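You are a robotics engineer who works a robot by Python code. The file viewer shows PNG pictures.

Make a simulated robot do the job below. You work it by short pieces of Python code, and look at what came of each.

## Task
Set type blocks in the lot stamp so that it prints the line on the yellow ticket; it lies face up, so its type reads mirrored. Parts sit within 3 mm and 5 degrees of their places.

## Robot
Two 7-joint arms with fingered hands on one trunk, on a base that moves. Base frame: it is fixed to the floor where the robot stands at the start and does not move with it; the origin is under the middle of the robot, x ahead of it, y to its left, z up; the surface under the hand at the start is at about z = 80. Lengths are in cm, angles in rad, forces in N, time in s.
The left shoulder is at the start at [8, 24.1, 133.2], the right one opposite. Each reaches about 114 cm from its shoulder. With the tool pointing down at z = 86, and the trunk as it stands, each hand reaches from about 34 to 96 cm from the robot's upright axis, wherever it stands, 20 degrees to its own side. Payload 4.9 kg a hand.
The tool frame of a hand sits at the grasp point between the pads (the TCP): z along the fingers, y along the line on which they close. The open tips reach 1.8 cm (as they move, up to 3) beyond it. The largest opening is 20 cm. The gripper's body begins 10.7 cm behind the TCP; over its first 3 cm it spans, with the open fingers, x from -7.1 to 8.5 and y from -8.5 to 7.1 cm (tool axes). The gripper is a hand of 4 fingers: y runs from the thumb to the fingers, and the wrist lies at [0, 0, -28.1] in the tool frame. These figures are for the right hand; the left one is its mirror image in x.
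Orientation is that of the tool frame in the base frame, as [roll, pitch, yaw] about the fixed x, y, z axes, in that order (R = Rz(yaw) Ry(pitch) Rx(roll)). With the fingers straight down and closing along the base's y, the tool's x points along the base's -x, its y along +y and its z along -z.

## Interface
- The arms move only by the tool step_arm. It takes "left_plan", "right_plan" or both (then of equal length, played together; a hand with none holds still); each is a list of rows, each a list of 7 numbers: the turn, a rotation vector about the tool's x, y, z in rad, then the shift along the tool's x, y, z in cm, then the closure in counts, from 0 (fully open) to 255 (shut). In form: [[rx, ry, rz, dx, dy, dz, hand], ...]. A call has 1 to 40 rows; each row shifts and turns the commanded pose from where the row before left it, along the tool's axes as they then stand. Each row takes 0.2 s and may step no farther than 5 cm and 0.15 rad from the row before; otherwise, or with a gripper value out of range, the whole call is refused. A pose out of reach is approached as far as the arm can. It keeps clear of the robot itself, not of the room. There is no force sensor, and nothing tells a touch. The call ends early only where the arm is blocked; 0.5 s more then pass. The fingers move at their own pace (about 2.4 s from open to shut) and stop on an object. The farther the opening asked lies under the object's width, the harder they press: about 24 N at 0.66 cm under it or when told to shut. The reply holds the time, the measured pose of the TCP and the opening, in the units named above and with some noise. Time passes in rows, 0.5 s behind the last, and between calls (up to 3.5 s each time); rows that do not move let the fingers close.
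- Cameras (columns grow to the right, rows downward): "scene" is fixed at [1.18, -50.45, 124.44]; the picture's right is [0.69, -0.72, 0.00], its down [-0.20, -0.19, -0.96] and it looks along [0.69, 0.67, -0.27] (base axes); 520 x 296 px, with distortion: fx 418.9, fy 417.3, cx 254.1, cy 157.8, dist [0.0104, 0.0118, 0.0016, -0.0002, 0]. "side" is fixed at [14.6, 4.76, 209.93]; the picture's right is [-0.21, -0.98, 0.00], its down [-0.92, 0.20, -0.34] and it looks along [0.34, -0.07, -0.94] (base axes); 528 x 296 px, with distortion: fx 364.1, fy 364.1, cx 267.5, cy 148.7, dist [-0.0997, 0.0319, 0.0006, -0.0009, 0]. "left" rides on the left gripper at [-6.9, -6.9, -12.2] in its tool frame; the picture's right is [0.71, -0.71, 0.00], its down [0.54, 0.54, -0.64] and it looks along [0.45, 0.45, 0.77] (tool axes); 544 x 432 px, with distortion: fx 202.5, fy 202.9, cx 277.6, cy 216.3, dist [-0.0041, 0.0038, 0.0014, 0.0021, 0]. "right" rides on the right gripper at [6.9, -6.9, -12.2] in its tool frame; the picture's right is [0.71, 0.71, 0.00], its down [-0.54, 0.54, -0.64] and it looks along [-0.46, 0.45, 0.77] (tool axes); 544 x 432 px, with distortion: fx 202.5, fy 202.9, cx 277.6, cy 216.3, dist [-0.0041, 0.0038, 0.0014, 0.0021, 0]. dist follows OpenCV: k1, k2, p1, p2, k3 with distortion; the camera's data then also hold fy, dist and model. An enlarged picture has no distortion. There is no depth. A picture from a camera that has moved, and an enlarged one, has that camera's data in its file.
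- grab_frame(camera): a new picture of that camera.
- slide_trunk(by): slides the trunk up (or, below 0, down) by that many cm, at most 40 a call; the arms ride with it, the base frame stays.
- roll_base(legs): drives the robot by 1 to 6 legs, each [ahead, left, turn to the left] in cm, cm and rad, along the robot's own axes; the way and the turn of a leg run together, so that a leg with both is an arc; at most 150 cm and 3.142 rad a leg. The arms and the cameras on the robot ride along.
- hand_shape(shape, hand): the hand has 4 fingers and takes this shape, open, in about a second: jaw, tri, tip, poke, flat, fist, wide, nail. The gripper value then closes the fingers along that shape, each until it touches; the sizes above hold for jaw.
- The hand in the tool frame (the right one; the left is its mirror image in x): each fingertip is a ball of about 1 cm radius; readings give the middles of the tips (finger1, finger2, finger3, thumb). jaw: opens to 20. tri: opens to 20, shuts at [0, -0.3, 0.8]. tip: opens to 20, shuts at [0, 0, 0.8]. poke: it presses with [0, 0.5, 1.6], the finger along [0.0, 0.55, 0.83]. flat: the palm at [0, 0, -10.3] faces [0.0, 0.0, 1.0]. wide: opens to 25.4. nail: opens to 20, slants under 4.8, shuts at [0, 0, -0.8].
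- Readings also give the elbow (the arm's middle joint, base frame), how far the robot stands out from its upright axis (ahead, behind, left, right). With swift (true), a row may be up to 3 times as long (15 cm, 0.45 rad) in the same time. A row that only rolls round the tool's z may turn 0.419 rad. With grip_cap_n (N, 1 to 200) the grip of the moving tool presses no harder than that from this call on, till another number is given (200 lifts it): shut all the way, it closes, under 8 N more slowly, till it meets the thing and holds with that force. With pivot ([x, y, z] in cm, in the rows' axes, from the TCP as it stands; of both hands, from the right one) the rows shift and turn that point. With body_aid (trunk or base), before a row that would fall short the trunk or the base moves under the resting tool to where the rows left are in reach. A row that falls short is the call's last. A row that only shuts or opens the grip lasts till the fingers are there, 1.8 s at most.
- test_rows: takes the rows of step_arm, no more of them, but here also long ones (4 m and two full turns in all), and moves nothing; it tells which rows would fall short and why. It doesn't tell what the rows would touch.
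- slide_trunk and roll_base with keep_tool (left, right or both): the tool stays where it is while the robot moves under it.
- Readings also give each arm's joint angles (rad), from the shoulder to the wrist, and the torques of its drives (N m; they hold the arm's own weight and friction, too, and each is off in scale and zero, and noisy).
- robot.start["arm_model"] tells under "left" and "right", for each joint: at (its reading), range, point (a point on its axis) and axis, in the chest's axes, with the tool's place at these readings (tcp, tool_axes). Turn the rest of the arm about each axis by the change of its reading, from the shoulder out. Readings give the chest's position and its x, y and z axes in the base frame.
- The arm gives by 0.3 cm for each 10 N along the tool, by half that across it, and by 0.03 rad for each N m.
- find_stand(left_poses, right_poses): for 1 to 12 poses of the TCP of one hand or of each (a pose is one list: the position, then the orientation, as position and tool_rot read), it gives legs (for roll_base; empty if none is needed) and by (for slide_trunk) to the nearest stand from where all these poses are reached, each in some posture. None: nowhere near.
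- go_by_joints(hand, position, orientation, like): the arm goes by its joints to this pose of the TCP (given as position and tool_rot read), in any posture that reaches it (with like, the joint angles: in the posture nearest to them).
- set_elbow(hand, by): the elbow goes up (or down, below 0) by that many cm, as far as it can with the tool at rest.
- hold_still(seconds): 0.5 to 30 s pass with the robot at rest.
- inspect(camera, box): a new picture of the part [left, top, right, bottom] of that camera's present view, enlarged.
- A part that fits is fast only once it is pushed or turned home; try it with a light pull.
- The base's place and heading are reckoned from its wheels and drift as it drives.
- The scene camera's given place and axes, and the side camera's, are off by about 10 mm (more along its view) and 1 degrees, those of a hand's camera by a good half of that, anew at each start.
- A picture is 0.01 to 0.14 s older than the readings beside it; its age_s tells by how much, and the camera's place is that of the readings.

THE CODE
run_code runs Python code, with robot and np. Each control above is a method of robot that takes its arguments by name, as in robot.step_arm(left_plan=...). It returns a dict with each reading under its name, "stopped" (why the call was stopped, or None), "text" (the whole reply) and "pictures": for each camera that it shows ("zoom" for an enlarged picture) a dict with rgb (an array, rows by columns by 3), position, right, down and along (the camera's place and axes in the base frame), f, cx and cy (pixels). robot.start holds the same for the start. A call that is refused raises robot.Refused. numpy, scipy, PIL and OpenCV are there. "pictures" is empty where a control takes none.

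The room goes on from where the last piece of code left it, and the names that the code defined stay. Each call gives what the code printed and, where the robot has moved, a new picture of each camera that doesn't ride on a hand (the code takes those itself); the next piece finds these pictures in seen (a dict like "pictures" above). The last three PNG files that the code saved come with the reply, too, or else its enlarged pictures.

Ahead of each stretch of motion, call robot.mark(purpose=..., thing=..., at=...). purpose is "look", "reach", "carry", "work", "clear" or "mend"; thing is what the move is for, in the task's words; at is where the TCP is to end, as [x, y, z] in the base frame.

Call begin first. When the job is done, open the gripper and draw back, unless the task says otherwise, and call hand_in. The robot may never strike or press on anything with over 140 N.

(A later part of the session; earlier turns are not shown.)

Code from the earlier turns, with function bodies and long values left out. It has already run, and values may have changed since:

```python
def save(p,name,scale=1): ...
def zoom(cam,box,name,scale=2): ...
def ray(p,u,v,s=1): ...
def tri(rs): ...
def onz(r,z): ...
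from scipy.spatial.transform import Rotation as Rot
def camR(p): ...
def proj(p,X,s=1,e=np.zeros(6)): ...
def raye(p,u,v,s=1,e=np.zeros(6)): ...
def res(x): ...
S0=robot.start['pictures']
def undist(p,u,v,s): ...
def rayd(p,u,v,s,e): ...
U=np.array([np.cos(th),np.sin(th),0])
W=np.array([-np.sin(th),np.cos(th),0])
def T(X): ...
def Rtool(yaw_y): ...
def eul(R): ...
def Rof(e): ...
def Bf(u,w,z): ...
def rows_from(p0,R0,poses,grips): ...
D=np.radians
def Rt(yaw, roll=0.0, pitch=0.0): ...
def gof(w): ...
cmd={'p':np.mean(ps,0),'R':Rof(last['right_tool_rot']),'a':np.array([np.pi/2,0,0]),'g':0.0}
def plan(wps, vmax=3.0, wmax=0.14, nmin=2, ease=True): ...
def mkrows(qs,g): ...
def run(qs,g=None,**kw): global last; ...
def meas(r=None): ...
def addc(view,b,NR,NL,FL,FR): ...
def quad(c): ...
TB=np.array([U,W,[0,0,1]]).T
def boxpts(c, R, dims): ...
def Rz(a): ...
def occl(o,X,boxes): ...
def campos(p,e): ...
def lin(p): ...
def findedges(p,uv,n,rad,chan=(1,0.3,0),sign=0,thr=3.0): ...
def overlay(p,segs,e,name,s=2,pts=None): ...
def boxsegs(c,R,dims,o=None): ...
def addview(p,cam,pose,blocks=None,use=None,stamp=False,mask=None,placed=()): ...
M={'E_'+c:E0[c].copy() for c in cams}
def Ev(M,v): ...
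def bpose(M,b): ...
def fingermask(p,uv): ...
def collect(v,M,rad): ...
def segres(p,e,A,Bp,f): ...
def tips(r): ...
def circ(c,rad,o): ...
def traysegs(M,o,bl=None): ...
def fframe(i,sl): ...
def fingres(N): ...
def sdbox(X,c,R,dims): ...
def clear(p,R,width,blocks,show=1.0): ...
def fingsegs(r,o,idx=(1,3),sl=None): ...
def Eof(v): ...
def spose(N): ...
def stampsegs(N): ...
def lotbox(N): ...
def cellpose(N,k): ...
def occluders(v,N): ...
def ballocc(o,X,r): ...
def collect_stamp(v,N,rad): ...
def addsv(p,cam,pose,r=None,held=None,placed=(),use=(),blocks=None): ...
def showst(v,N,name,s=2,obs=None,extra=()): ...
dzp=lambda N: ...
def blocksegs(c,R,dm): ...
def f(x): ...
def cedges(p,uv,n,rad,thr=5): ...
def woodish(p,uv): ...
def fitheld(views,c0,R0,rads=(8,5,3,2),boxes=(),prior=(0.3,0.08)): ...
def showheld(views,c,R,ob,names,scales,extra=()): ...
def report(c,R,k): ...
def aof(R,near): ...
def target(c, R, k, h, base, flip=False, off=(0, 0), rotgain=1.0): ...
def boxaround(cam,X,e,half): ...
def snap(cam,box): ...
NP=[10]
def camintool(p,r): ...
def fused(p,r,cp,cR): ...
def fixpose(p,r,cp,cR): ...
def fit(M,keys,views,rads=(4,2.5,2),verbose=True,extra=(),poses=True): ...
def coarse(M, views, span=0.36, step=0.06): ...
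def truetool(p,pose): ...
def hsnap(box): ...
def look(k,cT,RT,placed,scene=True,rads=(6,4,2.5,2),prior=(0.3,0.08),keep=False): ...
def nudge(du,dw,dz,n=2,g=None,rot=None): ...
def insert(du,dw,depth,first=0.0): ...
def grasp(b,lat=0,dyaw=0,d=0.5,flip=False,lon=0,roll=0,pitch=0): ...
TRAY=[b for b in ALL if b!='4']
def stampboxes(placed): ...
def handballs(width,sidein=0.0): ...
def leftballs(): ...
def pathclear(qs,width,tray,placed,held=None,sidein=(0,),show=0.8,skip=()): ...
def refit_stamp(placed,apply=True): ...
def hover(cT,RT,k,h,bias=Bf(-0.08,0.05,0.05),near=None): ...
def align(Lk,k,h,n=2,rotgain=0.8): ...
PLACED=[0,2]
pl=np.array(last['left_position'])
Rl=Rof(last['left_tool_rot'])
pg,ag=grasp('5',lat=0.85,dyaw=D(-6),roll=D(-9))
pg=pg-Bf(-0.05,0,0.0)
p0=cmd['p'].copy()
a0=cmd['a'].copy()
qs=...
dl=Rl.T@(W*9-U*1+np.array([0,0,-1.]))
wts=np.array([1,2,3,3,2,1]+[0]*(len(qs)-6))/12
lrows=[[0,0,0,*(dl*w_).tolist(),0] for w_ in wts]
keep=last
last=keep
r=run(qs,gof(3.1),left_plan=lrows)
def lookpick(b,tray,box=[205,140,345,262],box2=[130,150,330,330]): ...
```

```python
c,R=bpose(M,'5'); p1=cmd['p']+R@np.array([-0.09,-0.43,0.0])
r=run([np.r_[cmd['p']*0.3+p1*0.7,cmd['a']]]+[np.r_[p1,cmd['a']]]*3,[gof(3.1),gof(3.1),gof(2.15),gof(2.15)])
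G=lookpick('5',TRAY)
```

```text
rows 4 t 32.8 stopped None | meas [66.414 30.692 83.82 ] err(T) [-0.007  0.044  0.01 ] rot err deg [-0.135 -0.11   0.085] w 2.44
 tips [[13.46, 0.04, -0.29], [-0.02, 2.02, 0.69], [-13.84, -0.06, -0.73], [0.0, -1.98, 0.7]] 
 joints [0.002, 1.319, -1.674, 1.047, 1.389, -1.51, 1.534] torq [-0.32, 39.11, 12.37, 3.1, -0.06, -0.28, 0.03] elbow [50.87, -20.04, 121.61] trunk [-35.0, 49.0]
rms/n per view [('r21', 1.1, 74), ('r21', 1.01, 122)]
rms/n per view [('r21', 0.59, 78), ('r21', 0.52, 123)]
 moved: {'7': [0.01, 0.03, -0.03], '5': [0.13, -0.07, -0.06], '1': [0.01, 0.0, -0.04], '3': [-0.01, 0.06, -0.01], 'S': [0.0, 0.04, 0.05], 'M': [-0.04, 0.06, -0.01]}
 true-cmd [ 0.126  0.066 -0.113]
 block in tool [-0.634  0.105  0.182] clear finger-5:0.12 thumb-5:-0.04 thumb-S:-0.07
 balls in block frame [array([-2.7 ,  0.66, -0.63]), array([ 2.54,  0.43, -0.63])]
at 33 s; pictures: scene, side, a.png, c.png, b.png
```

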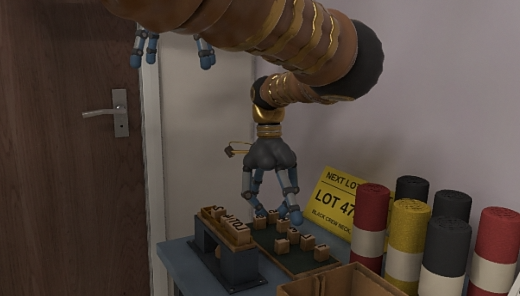

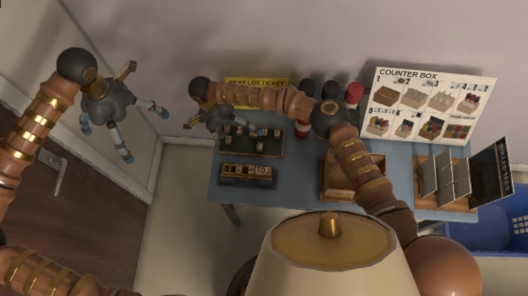

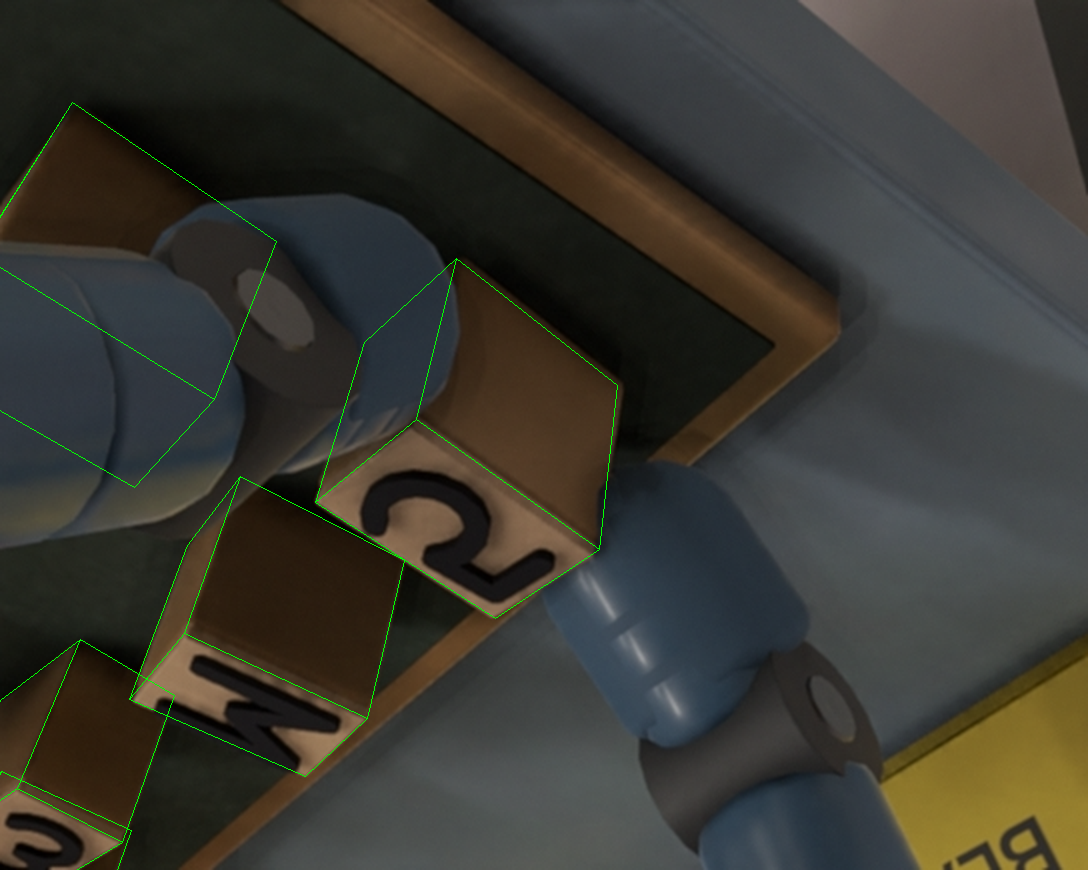

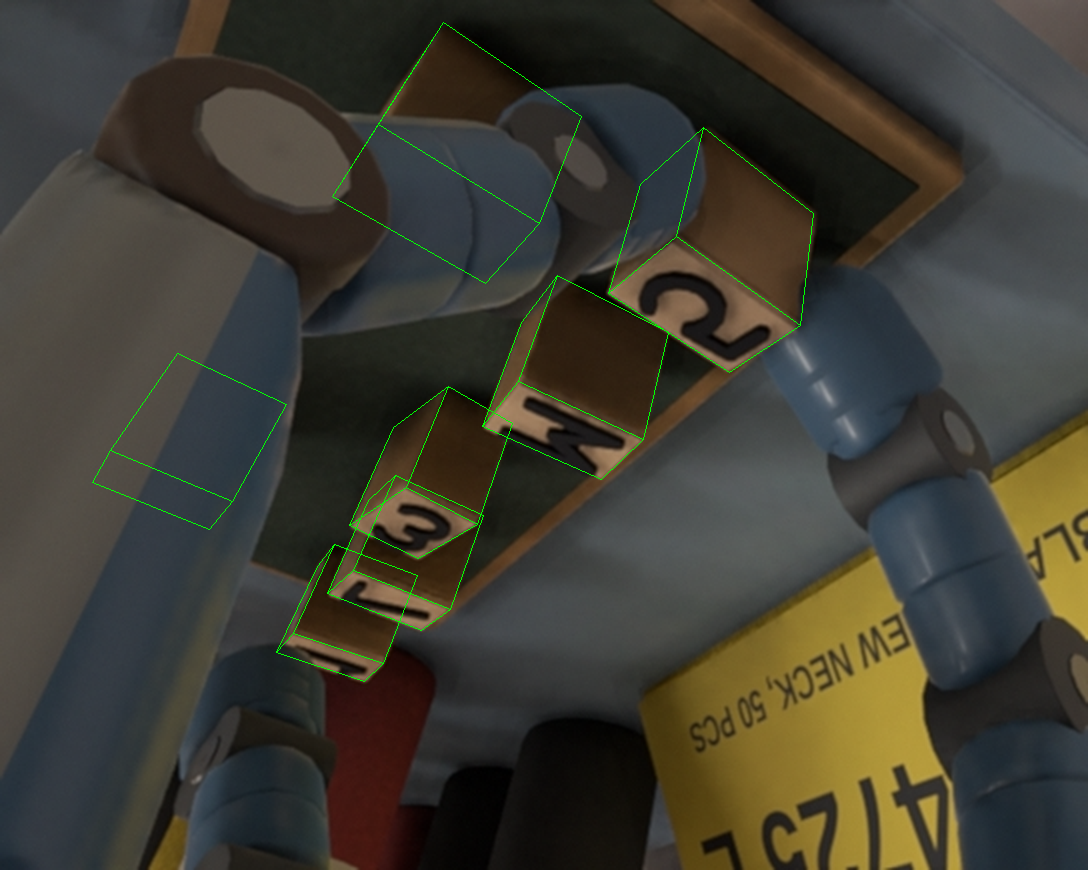

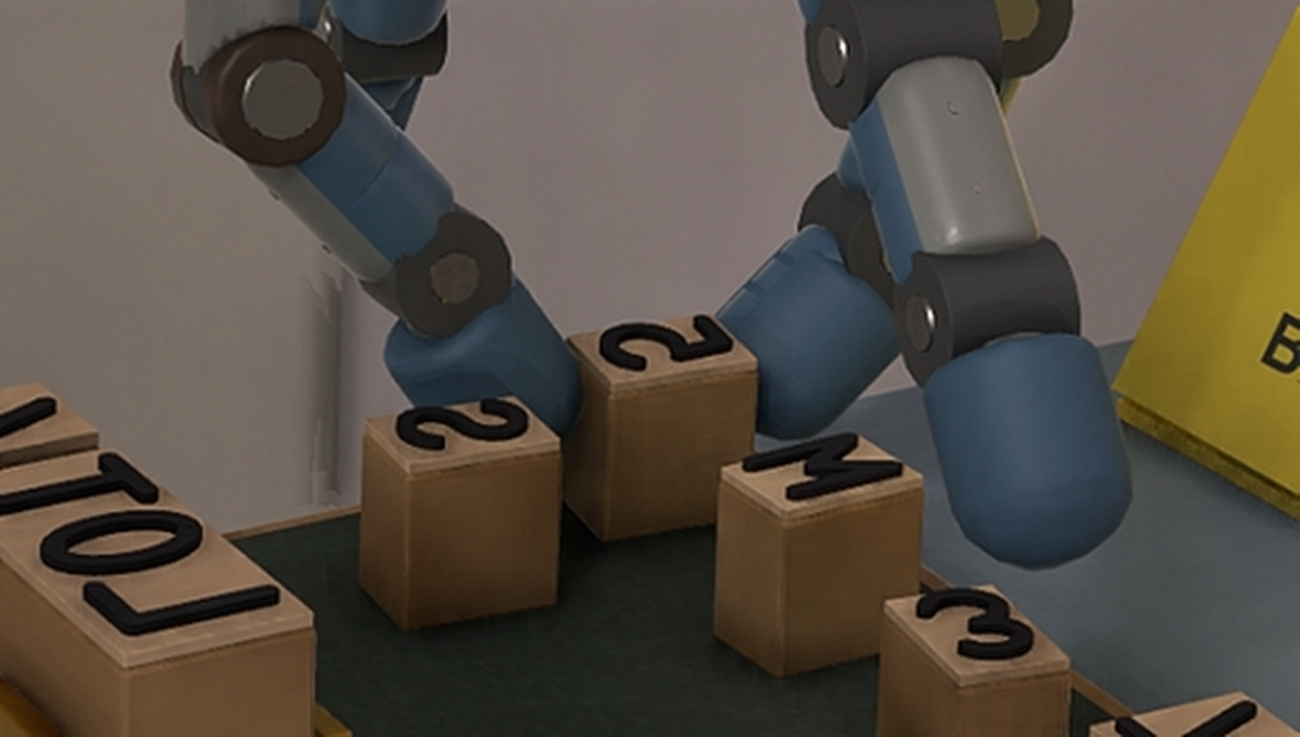

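```python
pp,Rr=G['tool']; v=G['vs'][0]; e=M['E_right']+M['P_'+v['pose']]
c,R,ob=fitheld([(v['p'],e)],pp+Rr@G['cT'],Rr@G['RT']); cT5,RT5=(c-pp)@Rr,Rr.T@R; print(cT5,np.degrees(Rot.from_matrix(TB.T@R).as_rotvec()))
TRAY.remove('5'); refit_stamp(PLACED)
ph,ah=hover(cT5,RT5,3,2.15,bias=Bf(-0.03,0.07,0.03)); print(T(ph),np.degrees(ah))
p0=cmd['p'].copy();a0=cmd['a'].copy()
qs=plan([(p0+[0,0,3.6]+W*0.2,a0),(Bf(62.5,29.7,92.5),a0*0.7+ah*0.3),(Bf(54,27.2,95.3),ah),(ph,ah)],vmax=2.6)
for q in qs: print(T(q[:3]),np.degrees(q[3:]).round(1))
pathclear(qs,2.4,TRAY,PLACED,held=(cT5,RT5),sidein=(0.5,1)); print(robot.test_rows(right_plan=mkrows(qs,cmd['g'])[0])['text'])
```

```text
edges [(0, 0, 16, 0.04), (0, 1, 15, 0.03), (0, 7, 16, 0.03), (0, 8, 14, 0.07), (0, 10, 3, -0.45)]
 sd [0.006 0.033 0.024 0.007 0.005 0.005]
[-0.683  0.049  0.158] [ 3.944 -1.323 -5.586]
rms/n per view [('c', 0.21, 56), ('s', 0.32, 138)]
 stamp moved [ 0.     0.001  0.    -0.001] [0.007 0.006 0.001 0.003]
[49.058 25.874 93.75 ] [-20.654 -13.252   0.859]
[66.435 30.707 84.617] [-26.1  -9.    0. ]
[66.428 30.822 86.579] [-26.1  -9.    0. ]
[65.946 30.726 89.03 ] [-25.9  -9.2   0. ]
[64.406 30.269 90.988] [-25.3  -9.6   0.1]
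[62.467 29.69  92.521] [-24.4 -10.3   0.3]
[60.298 29.049 93.68 ] [-23.3 -11.2   0.4]
[58.018 28.373 94.577] [-21.9 -12.2   0.7]
[55.646 27.676 95.161] [-20.9 -13.    0.8]
[53.21  26.977 95.251] [-20.7 -13.3   0.9]
[50.842 26.339 94.607] [-20.7 -13.3   0.9]
[49.496 25.988 93.983] [-20.7 -13.3   0.9]
[49.058 25.874 93.75 ] [-20.7 -13.3   0.9]
clear: {'thumb-S': (-0.14, 1), 'block-tray': (0.33, 1), 'block-c2': (0.46, 12)}
every row is in reach
right fingertips at the last pose, as now bent (base frame): [[59.1, 22.5, 91.0], [56.3, 9.3, 93.1], [49.8, -2.2, 97.6], [52.6, 10.8, 93.1]]
at 33 s; pictures: scene, side, c.png
```

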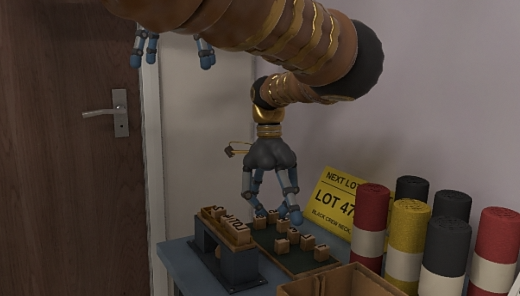

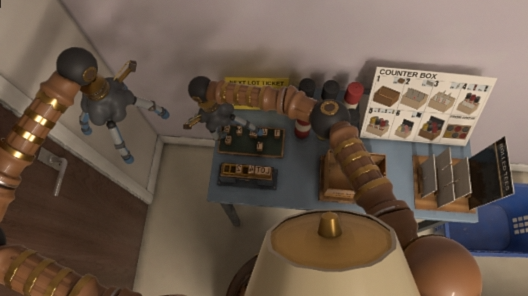

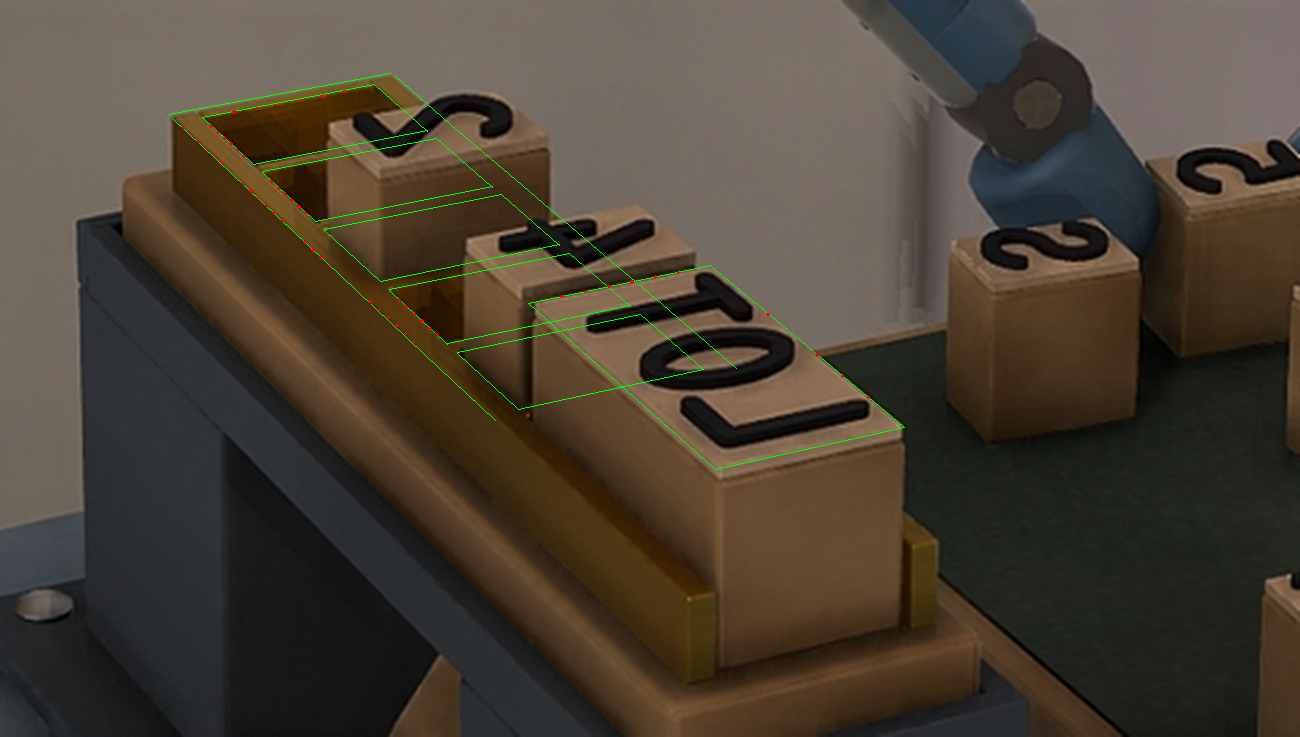

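```python
robot.mark(purpose='carry',thing='type block 5',at=(ph-[0,0,3]).tolist())
r=run(qs)
L1=look(3,cT5,RT5,PLACED,rads=(12,8,5,3,2))
```

```text
rows 12 t 35.6 stopped None | meas [48.872 25.848 93.69 ] err(T) [-0.185 -0.026 -0.06 ] rot err deg [-0.121  0.018  0.073] w 2.39
 tips [[11.5, 0.05, 0.55], [-0.02, 2.02, 0.69], [-11.59, -0.05, 0.58], [-0.06, -2.03, 0.81]] 
 joints [0.122, 1.395, -1.665, 1.672, 1.473, -1.707, 1.932] torq [-0.66, 33.34, 15.18, 2.96, 0.15, -0.53, -0.18] elbow [52.12, -25.21, 125.4] trunk [-35.0, 49.0]
rms/n per view [('r22', 0.11, 48), ('r22', 0.1, 70)]
 true-cmd [-0.124  0.052 -0.064] [-0.099  0.066  0.024] sdP [0.019 0.021 0.014]
 predicted: bottom vs cell (u,w,z) [-0.089 -0.016  2.055] top [-0.094 -0.018  4.797] tilt about u,w, yaw deg [ 0.06  -0.106 -0.002]
 edges [(0, 0, 16, 0.35), (0, 1, 15, 0.12), (0, 6, 3, 1.19), (0, 7, 16, 0.14), (0, 8, 13, -0.21), (0, 10, 3, -0.03), (1, 0, 8, -0.26), (1, 3, 5, 0.11), (1, 5, 16, 0.17), (1, 6, 16, 0.19), (1, 9, 16, -0.24), (1, 11, 5, 0.15)]
 sd [0.003 0.005 0.002 0.003 0.002 0.003]
 bottom vs cell (u,w,z) [-0.083 -0.011  1.991] top [-0.083 -0.022  4.732] tilt about u,w, yaw deg [0.236 0.001 0.067]
 in tool [-0.672  0.061  0.222] [ 0.097  0.168 -0.096]
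at 36 s; pictures: scene, side, a.png, b.png, c.png
```

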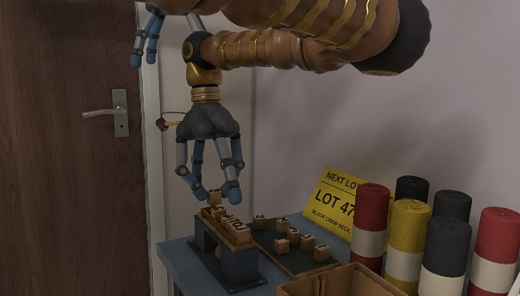

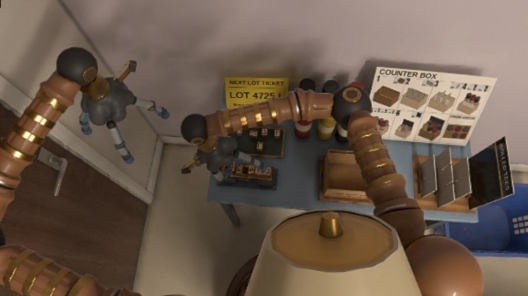

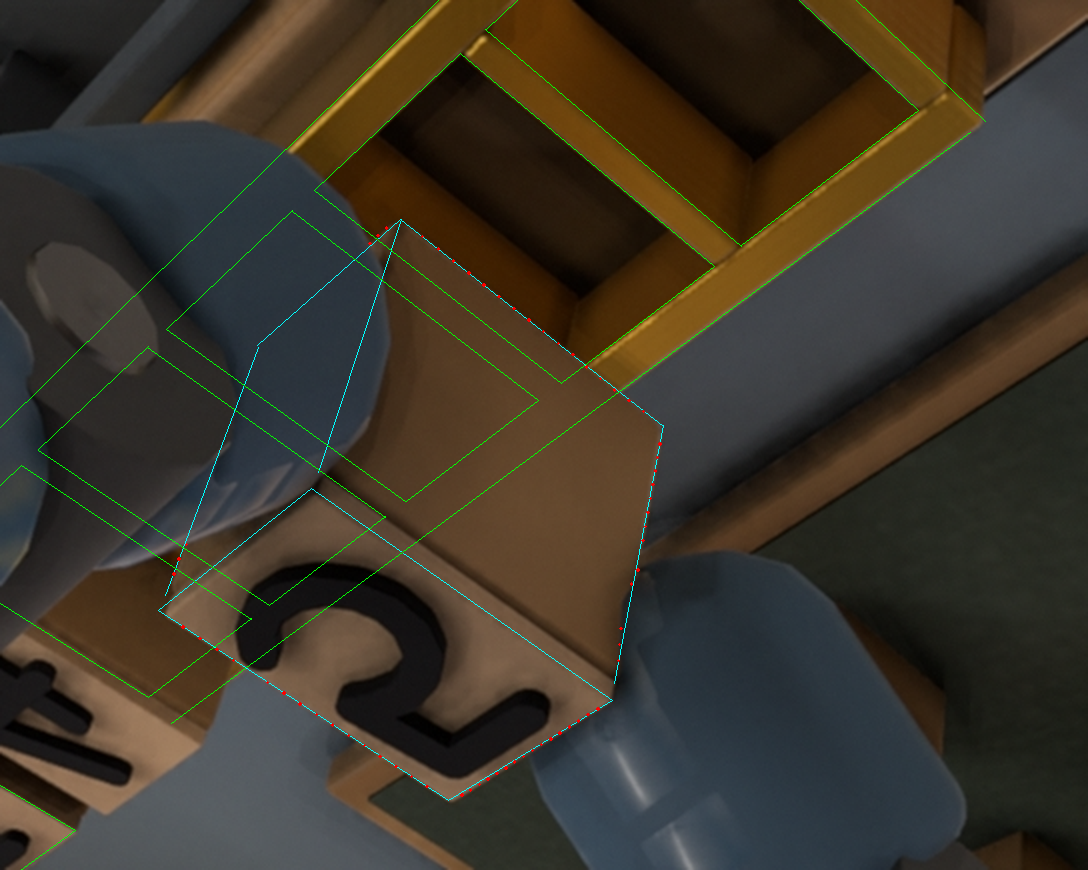

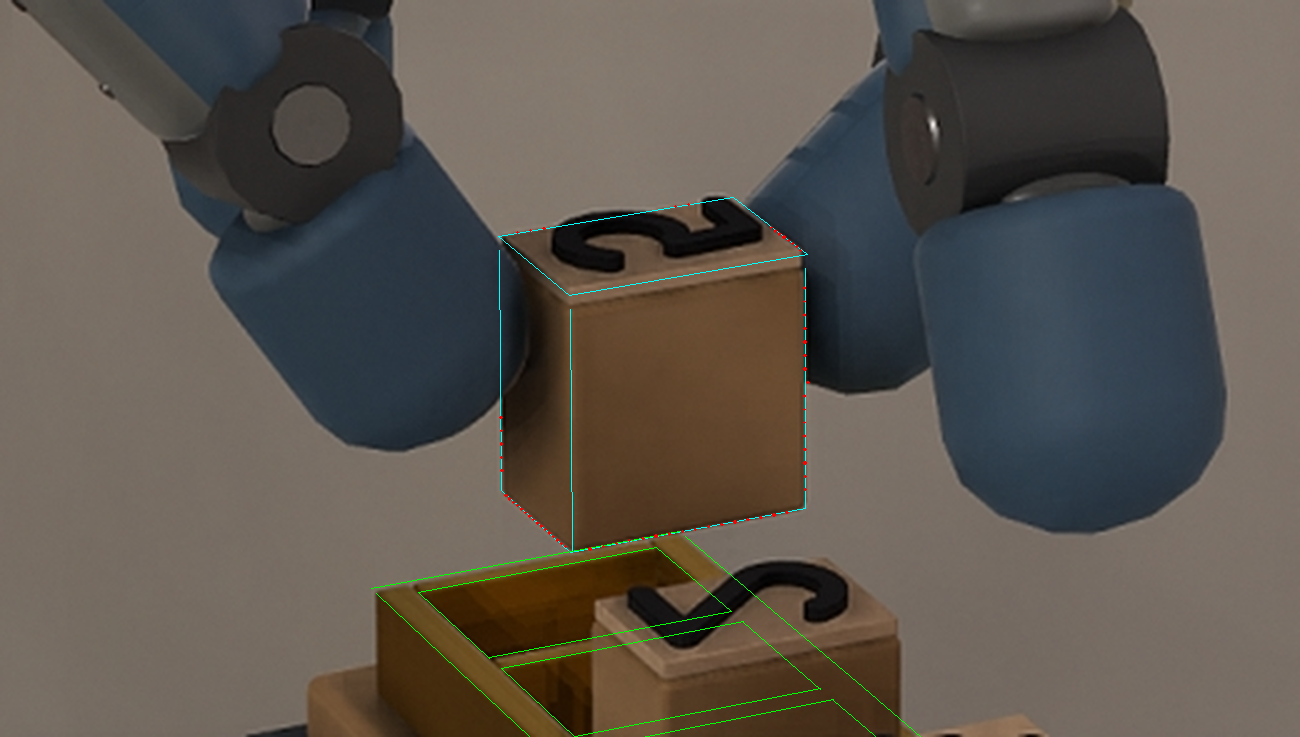

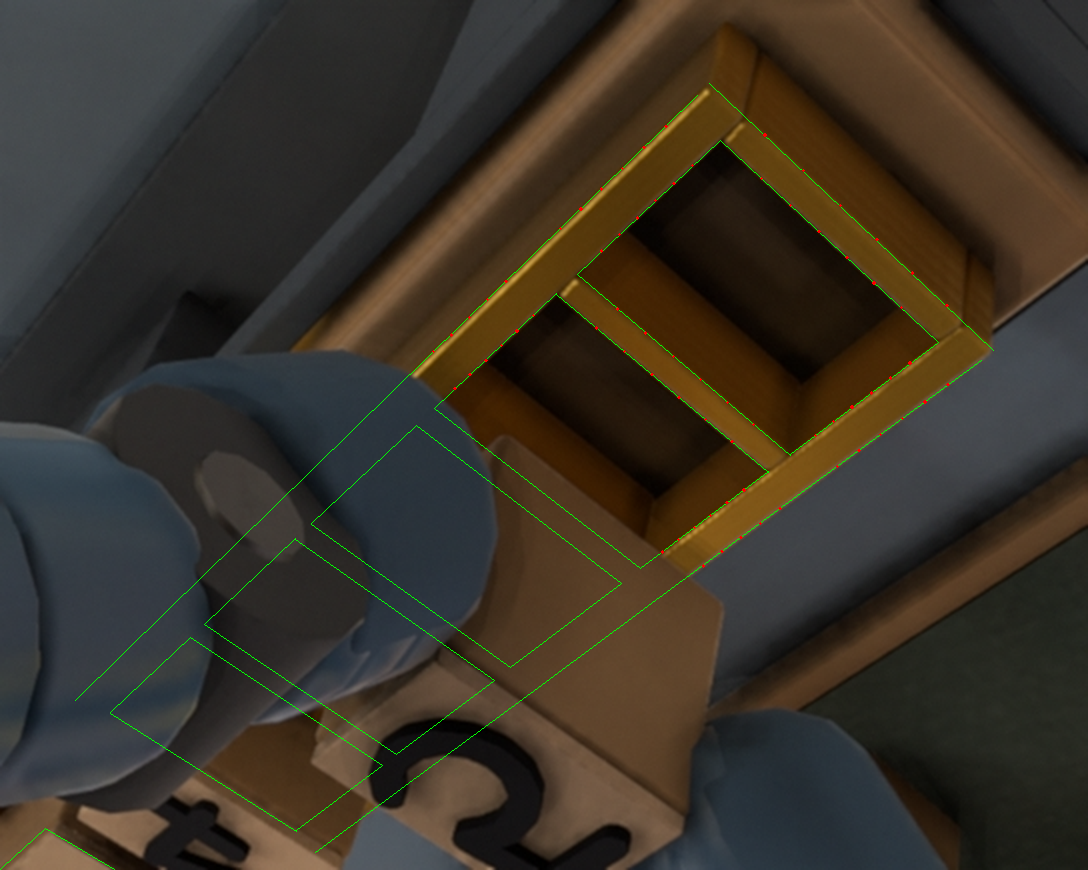

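```python
align(L1,3,0.10,n=4)
L1=look(3,L1['cT'],L1['RT'],PLACED)
```

```text
rows 4 t 36.7 stopped None | meas [49.182 25.693 91.85 ] err(T) [ 0.041 -0.201 -0.007] rot err deg [-0.007  0.205  0.016] w 2.41
 tips [[11.5, 0.05, 0.55], [-0.02, 2.02, 0.69], [-11.59, -0.05, 0.58], [-0.06, -2.03, 0.81]] 
 joints [0.12, 1.372, -1.679, 1.656, 1.45, -1.691, 1.92] torq [-0.93, 33.16, 15.72, 4.59, 0.05, -0.34, -0.1] elbow [52.0, -25.68, 124.14] trunk [-35.0, 49.0]
rms/n per view [('r23', 0.14, 43), ('r23', 0.19, 48)]
 true-cmd [-0.119  0.034  0.102] [ 0.005  0.166 -0.014] sdP [0.017 0.018 0.014]
 predicted: bottom vs cell (u,w,z) [ 0.001 -0.013  0.265] top [ 0.006 -0.02   3.006] tilt about u,w, yaw deg [0.154 0.104 0.025]
 edges [(0, 0, 16, 0.19), (0, 1, 12, -0.06), (0, 6, 3, 0.41), (0, 7, 16, 0.06), (0, 8, 13, 0.08), (1, 0, 8, -0.2), (1, 3, 6, 0.25), (1, 6, 15, -0.08), (1, 9, 8, -0.09), (1, 11, 7, 0.25)]
 sd [0.004 0.006 0.003 0.003 0.002 0.003]
 bottom vs cell (u,w,z) [-0.02  -0.037  0.318] top [-0.039 -0.018  3.059] tilt about u,w, yaw deg [-0.395 -0.407 -1.242]
 in tool [-0.684  0.015  0.17 ] [-0.233 -0.501  1.365]
at 37 s; pictures: scene, side, a.png, b.png, c.png
```

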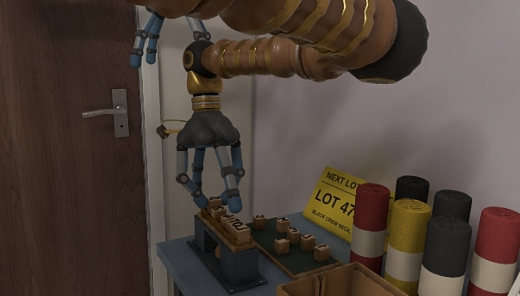

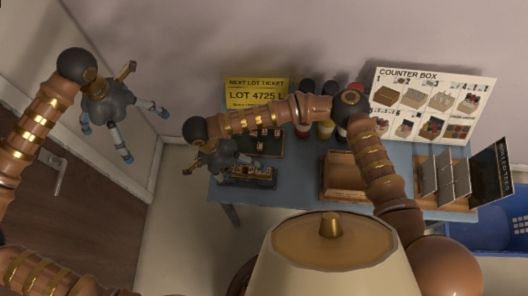

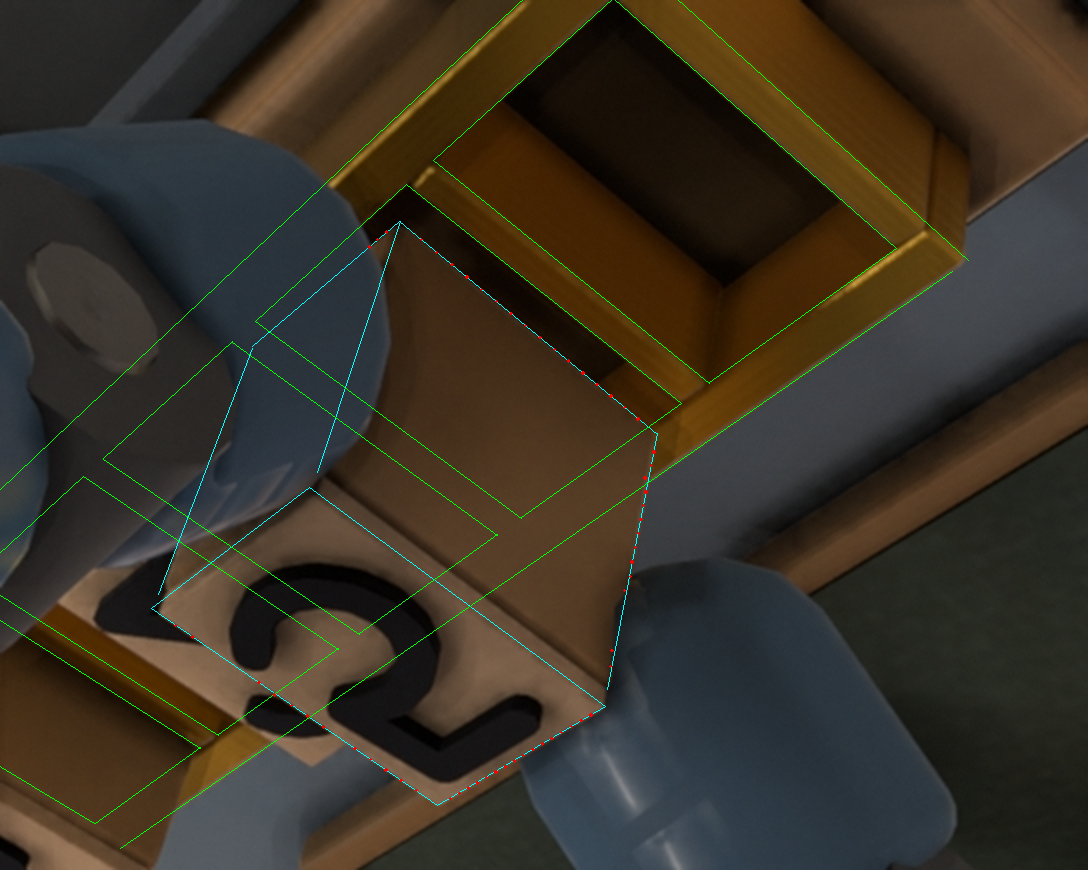

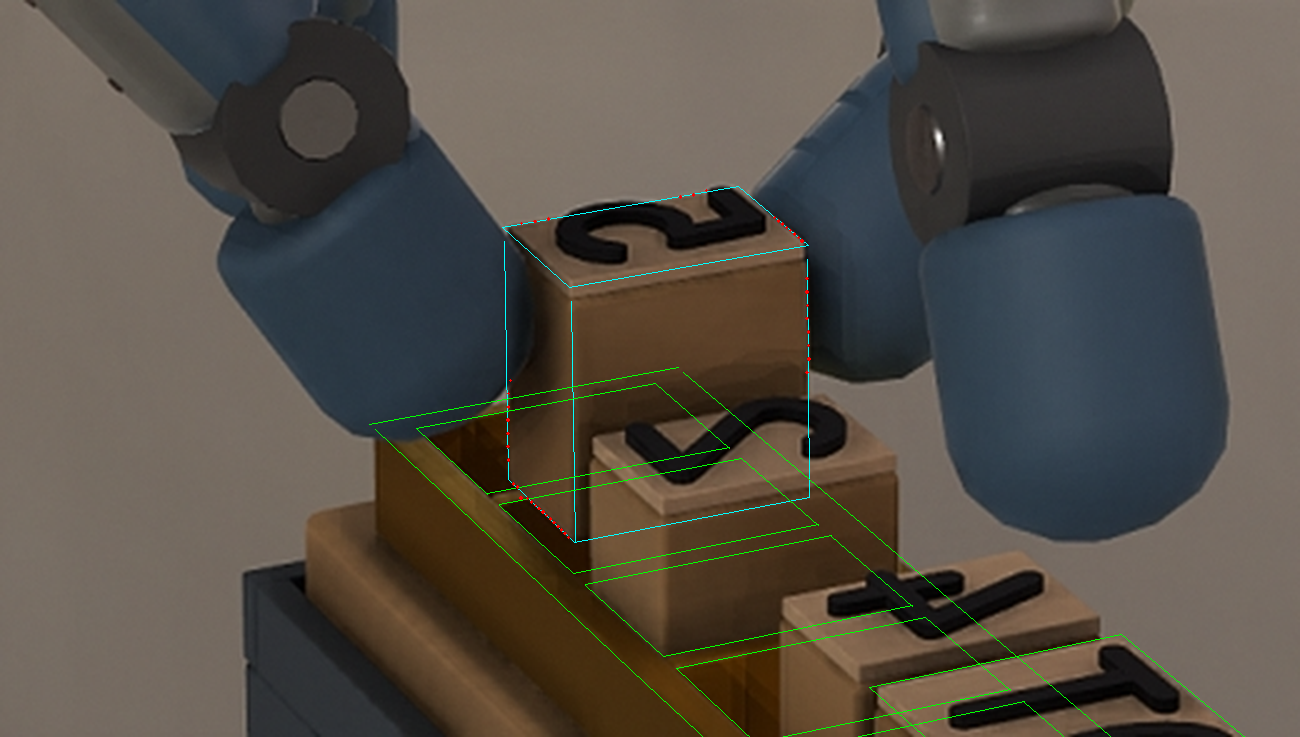

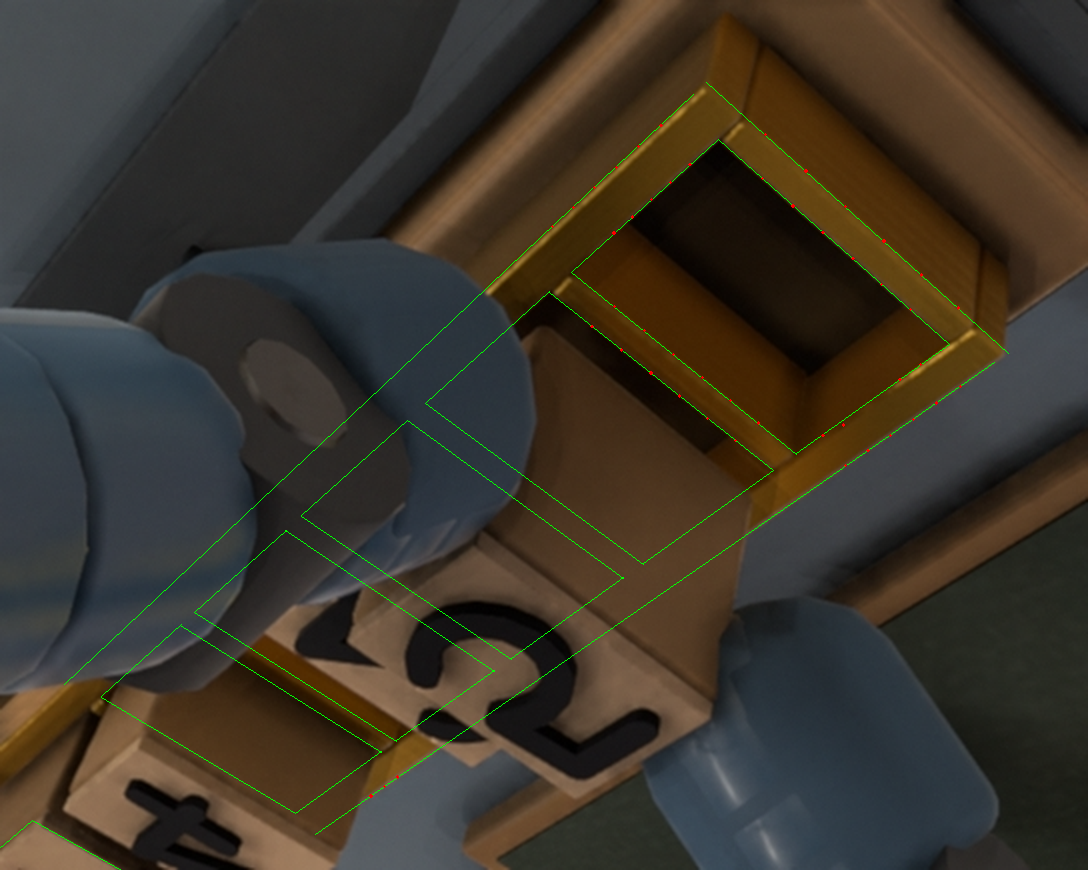

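```python
align(L1,3,0.06,n=2,rotgain=0.9)
L1=look(3,L1['cT'],L1['RT'],PLACED)
```

```text
rows 2 t 37.5 stopped None | meas [49.156 25.946 91.6  ] err(T) [-0.009  0.032 -0.003] rot err deg [ 0.156 -0.015  0.191] w 2.42
 tips [[11.5, 0.05, 0.55], [-0.02, 2.02, 0.69], [-11.59, -0.05, 0.58], [-0.06, -2.03, 0.81]] 
 joints [0.119, 1.368, -1.679, 1.649, 1.45, -1.688, 1.899] torq [-0.5, 31.37, 14.71, 2.72, 0.18, -0.27, 0.0] elbow [51.85, -25.21, 123.78] trunk [-35.0, 49.0]
rms/n per view [('r24', 0.19, 38), ('r24', 0.17, 40)]
 true-cmd [-0.134  0.085  0.016] [ 0.187 -0.002  0.179] sdP [0.017 0.018 0.016]
 predicted: bottom vs cell (u,w,z) [-0.025  0.043 -0.024] top [-0.02   0.053  2.717] tilt about u,w, yaw deg [-0.208  0.099 -0.35 ]
 edges [(0, 0, 15, 0.08), (0, 1, 14, -0.03), (0, 8, 13, 0.12), (0, 10, 3, 0.08), (1, 0, 8, -0.27), (1, 3, 6, 0.24), (1, 6, 16, -0.14), (1, 9, 6, -0.09), (1, 11, 5, 0.36)]
 sd [0.003 0.006 0.003 0.004 0.002 0.003]
 bottom vs cell (u,w,z) [-0.015  0.04  -0.038] top [-0.006  0.07   2.704] tilt about u,w, yaw deg [-0.625  0.2    0.594]
 in tool [-0.664  0.029  0.179] [-0.128 -0.442 -0.929]
at 37 s; pictures: scene, side, a.png, b.png, c.png
```

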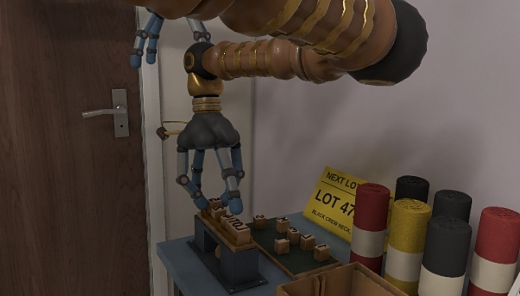

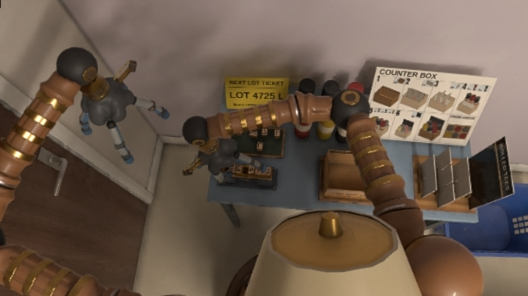

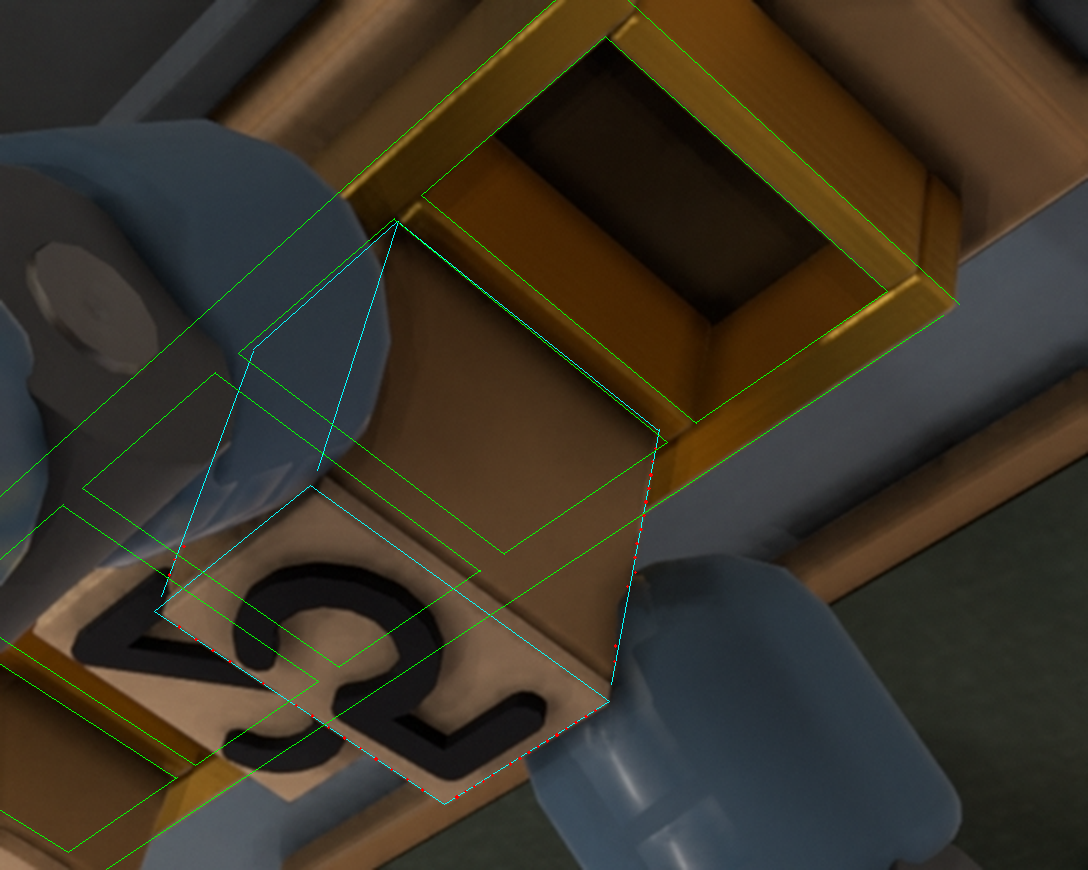

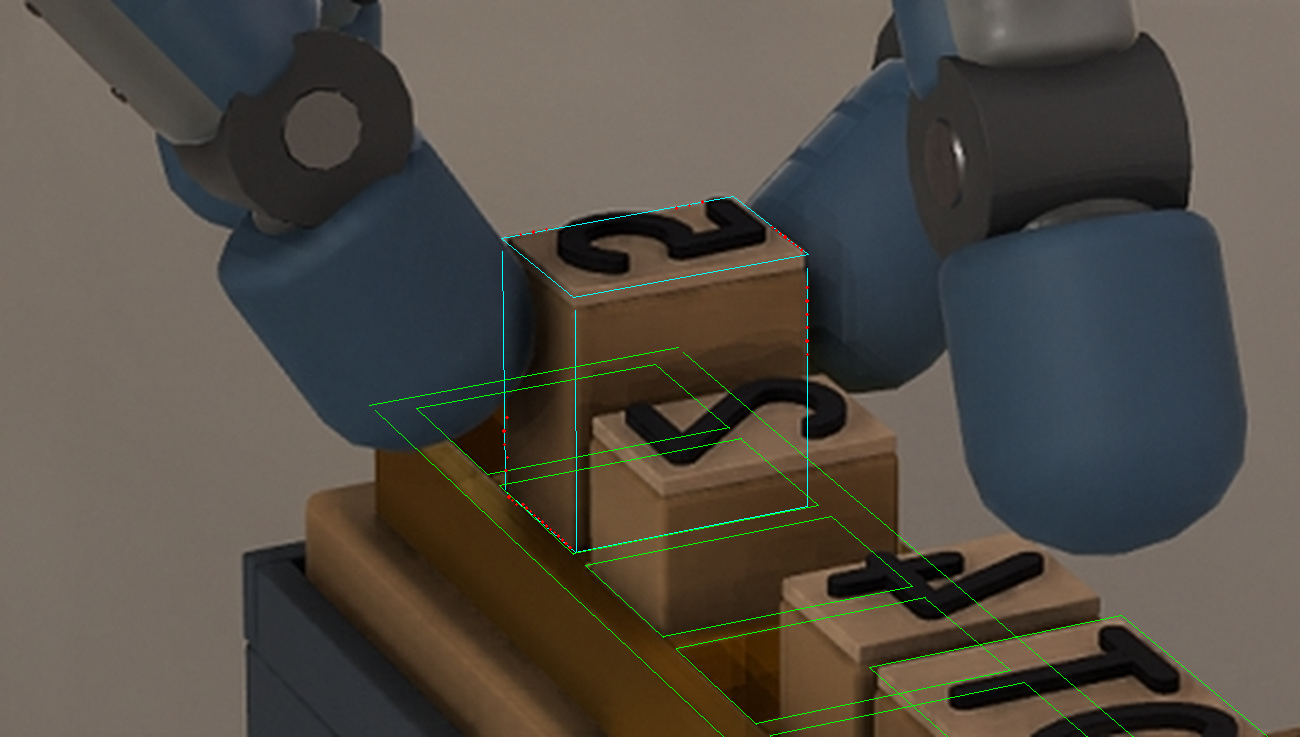

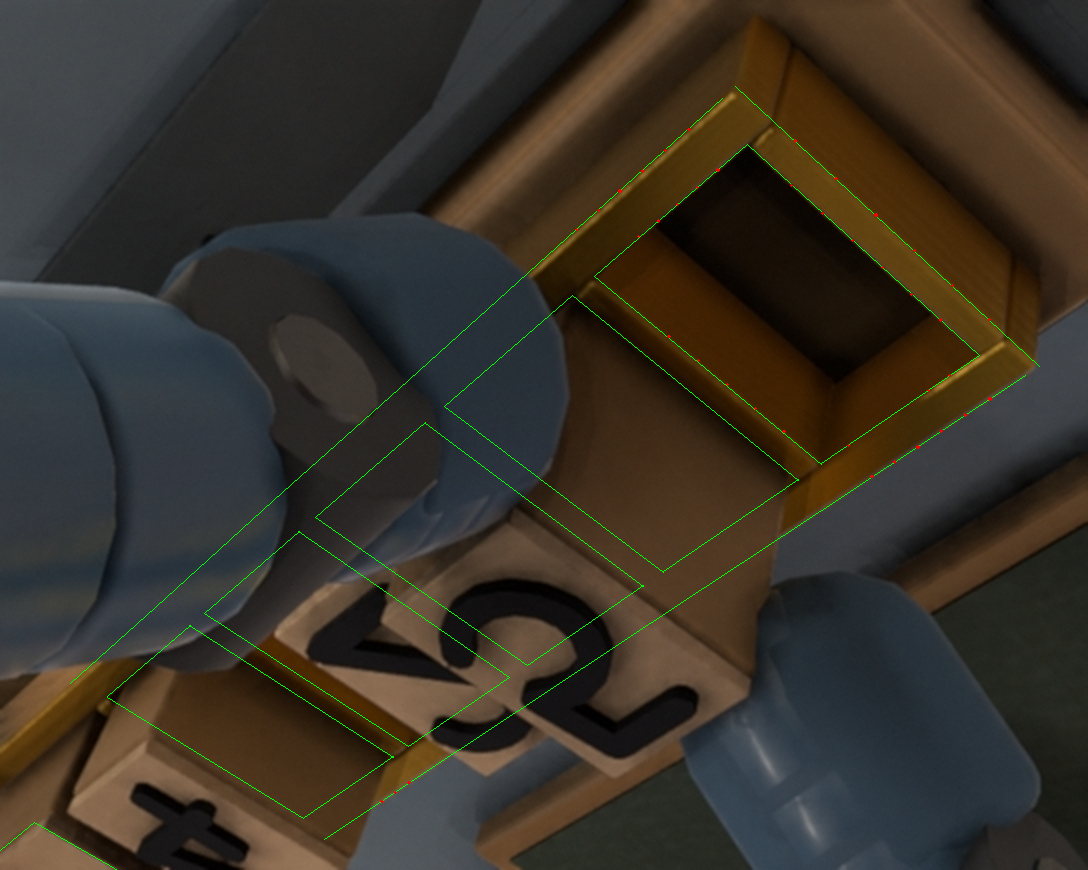

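```python
cc,Rs=spose(M); q0=np.r_[cmd['p'],cmd['a']]
r=run([q0+np.r_[Rs@np.array([0.015,-0.05,-z]),0,0,0] for z in (0.0,0.12,0.33,0.6,0.8)])
L1=look(3,L1['cT'],L1['RT'],PLACED,prior=(0.3,0.02))
```

```text
rows 5 t 38.7 stopped None | meas [49.198 25.844 91.02 ] err(T) [ 0.018 -0.02   0.217] rot err deg [ 0.156 -0.015  0.191] w 2.42
 tips [[11.5, 0.05, 0.55], [-0.02, 2.02, 0.69], [-11.59, -0.05, 0.58], [-0.06, -2.03, 0.81]] 
 joints [0.119, 1.36, -1.686, 1.642, 1.44, -1.682, 1.895] torq [-0.21, 32.16, 15.09, 2.69, -0.09, -0.26, 0.09] elbow [51.75, -25.29, 123.25] trunk [-35.0, 49.0]
rms/n per view [('r25', 0.21, 35), ('r25', 0.17, 42)]
 true-cmd [-0.089  0.1    0.143] [ 0.16  -0.02   0.204] sdP [0.017 0.017 0.016]
 predicted: bottom vs cell (u,w,z) [ 0.046  0.004 -0.711] top [0.054 0.035 2.031] tilt about u,w, yaw deg [-0.644  0.17   0.576]
 edges [(0, 0, 16, 0.07), (0, 1, 15, -0.1), (0, 8, 9, 0.1), (1, 0, 8, -0.03), (1, 3, 6, 0.08)]
 sd [0.004 0.009 0.004 0.005 0.003 0.004]
 bottom vs cell (u,w,z) [ 0.032  0.017 -0.704] top [0.046 0.06  2.037] tilt about u,w, yaw deg [-0.896  0.276  0.28 ]
 in tool [-0.642  0.02   0.168] [ 0.159 -0.25   0.273]
at 39 s; pictures: scene, side, a.png, b.png, c.png
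```

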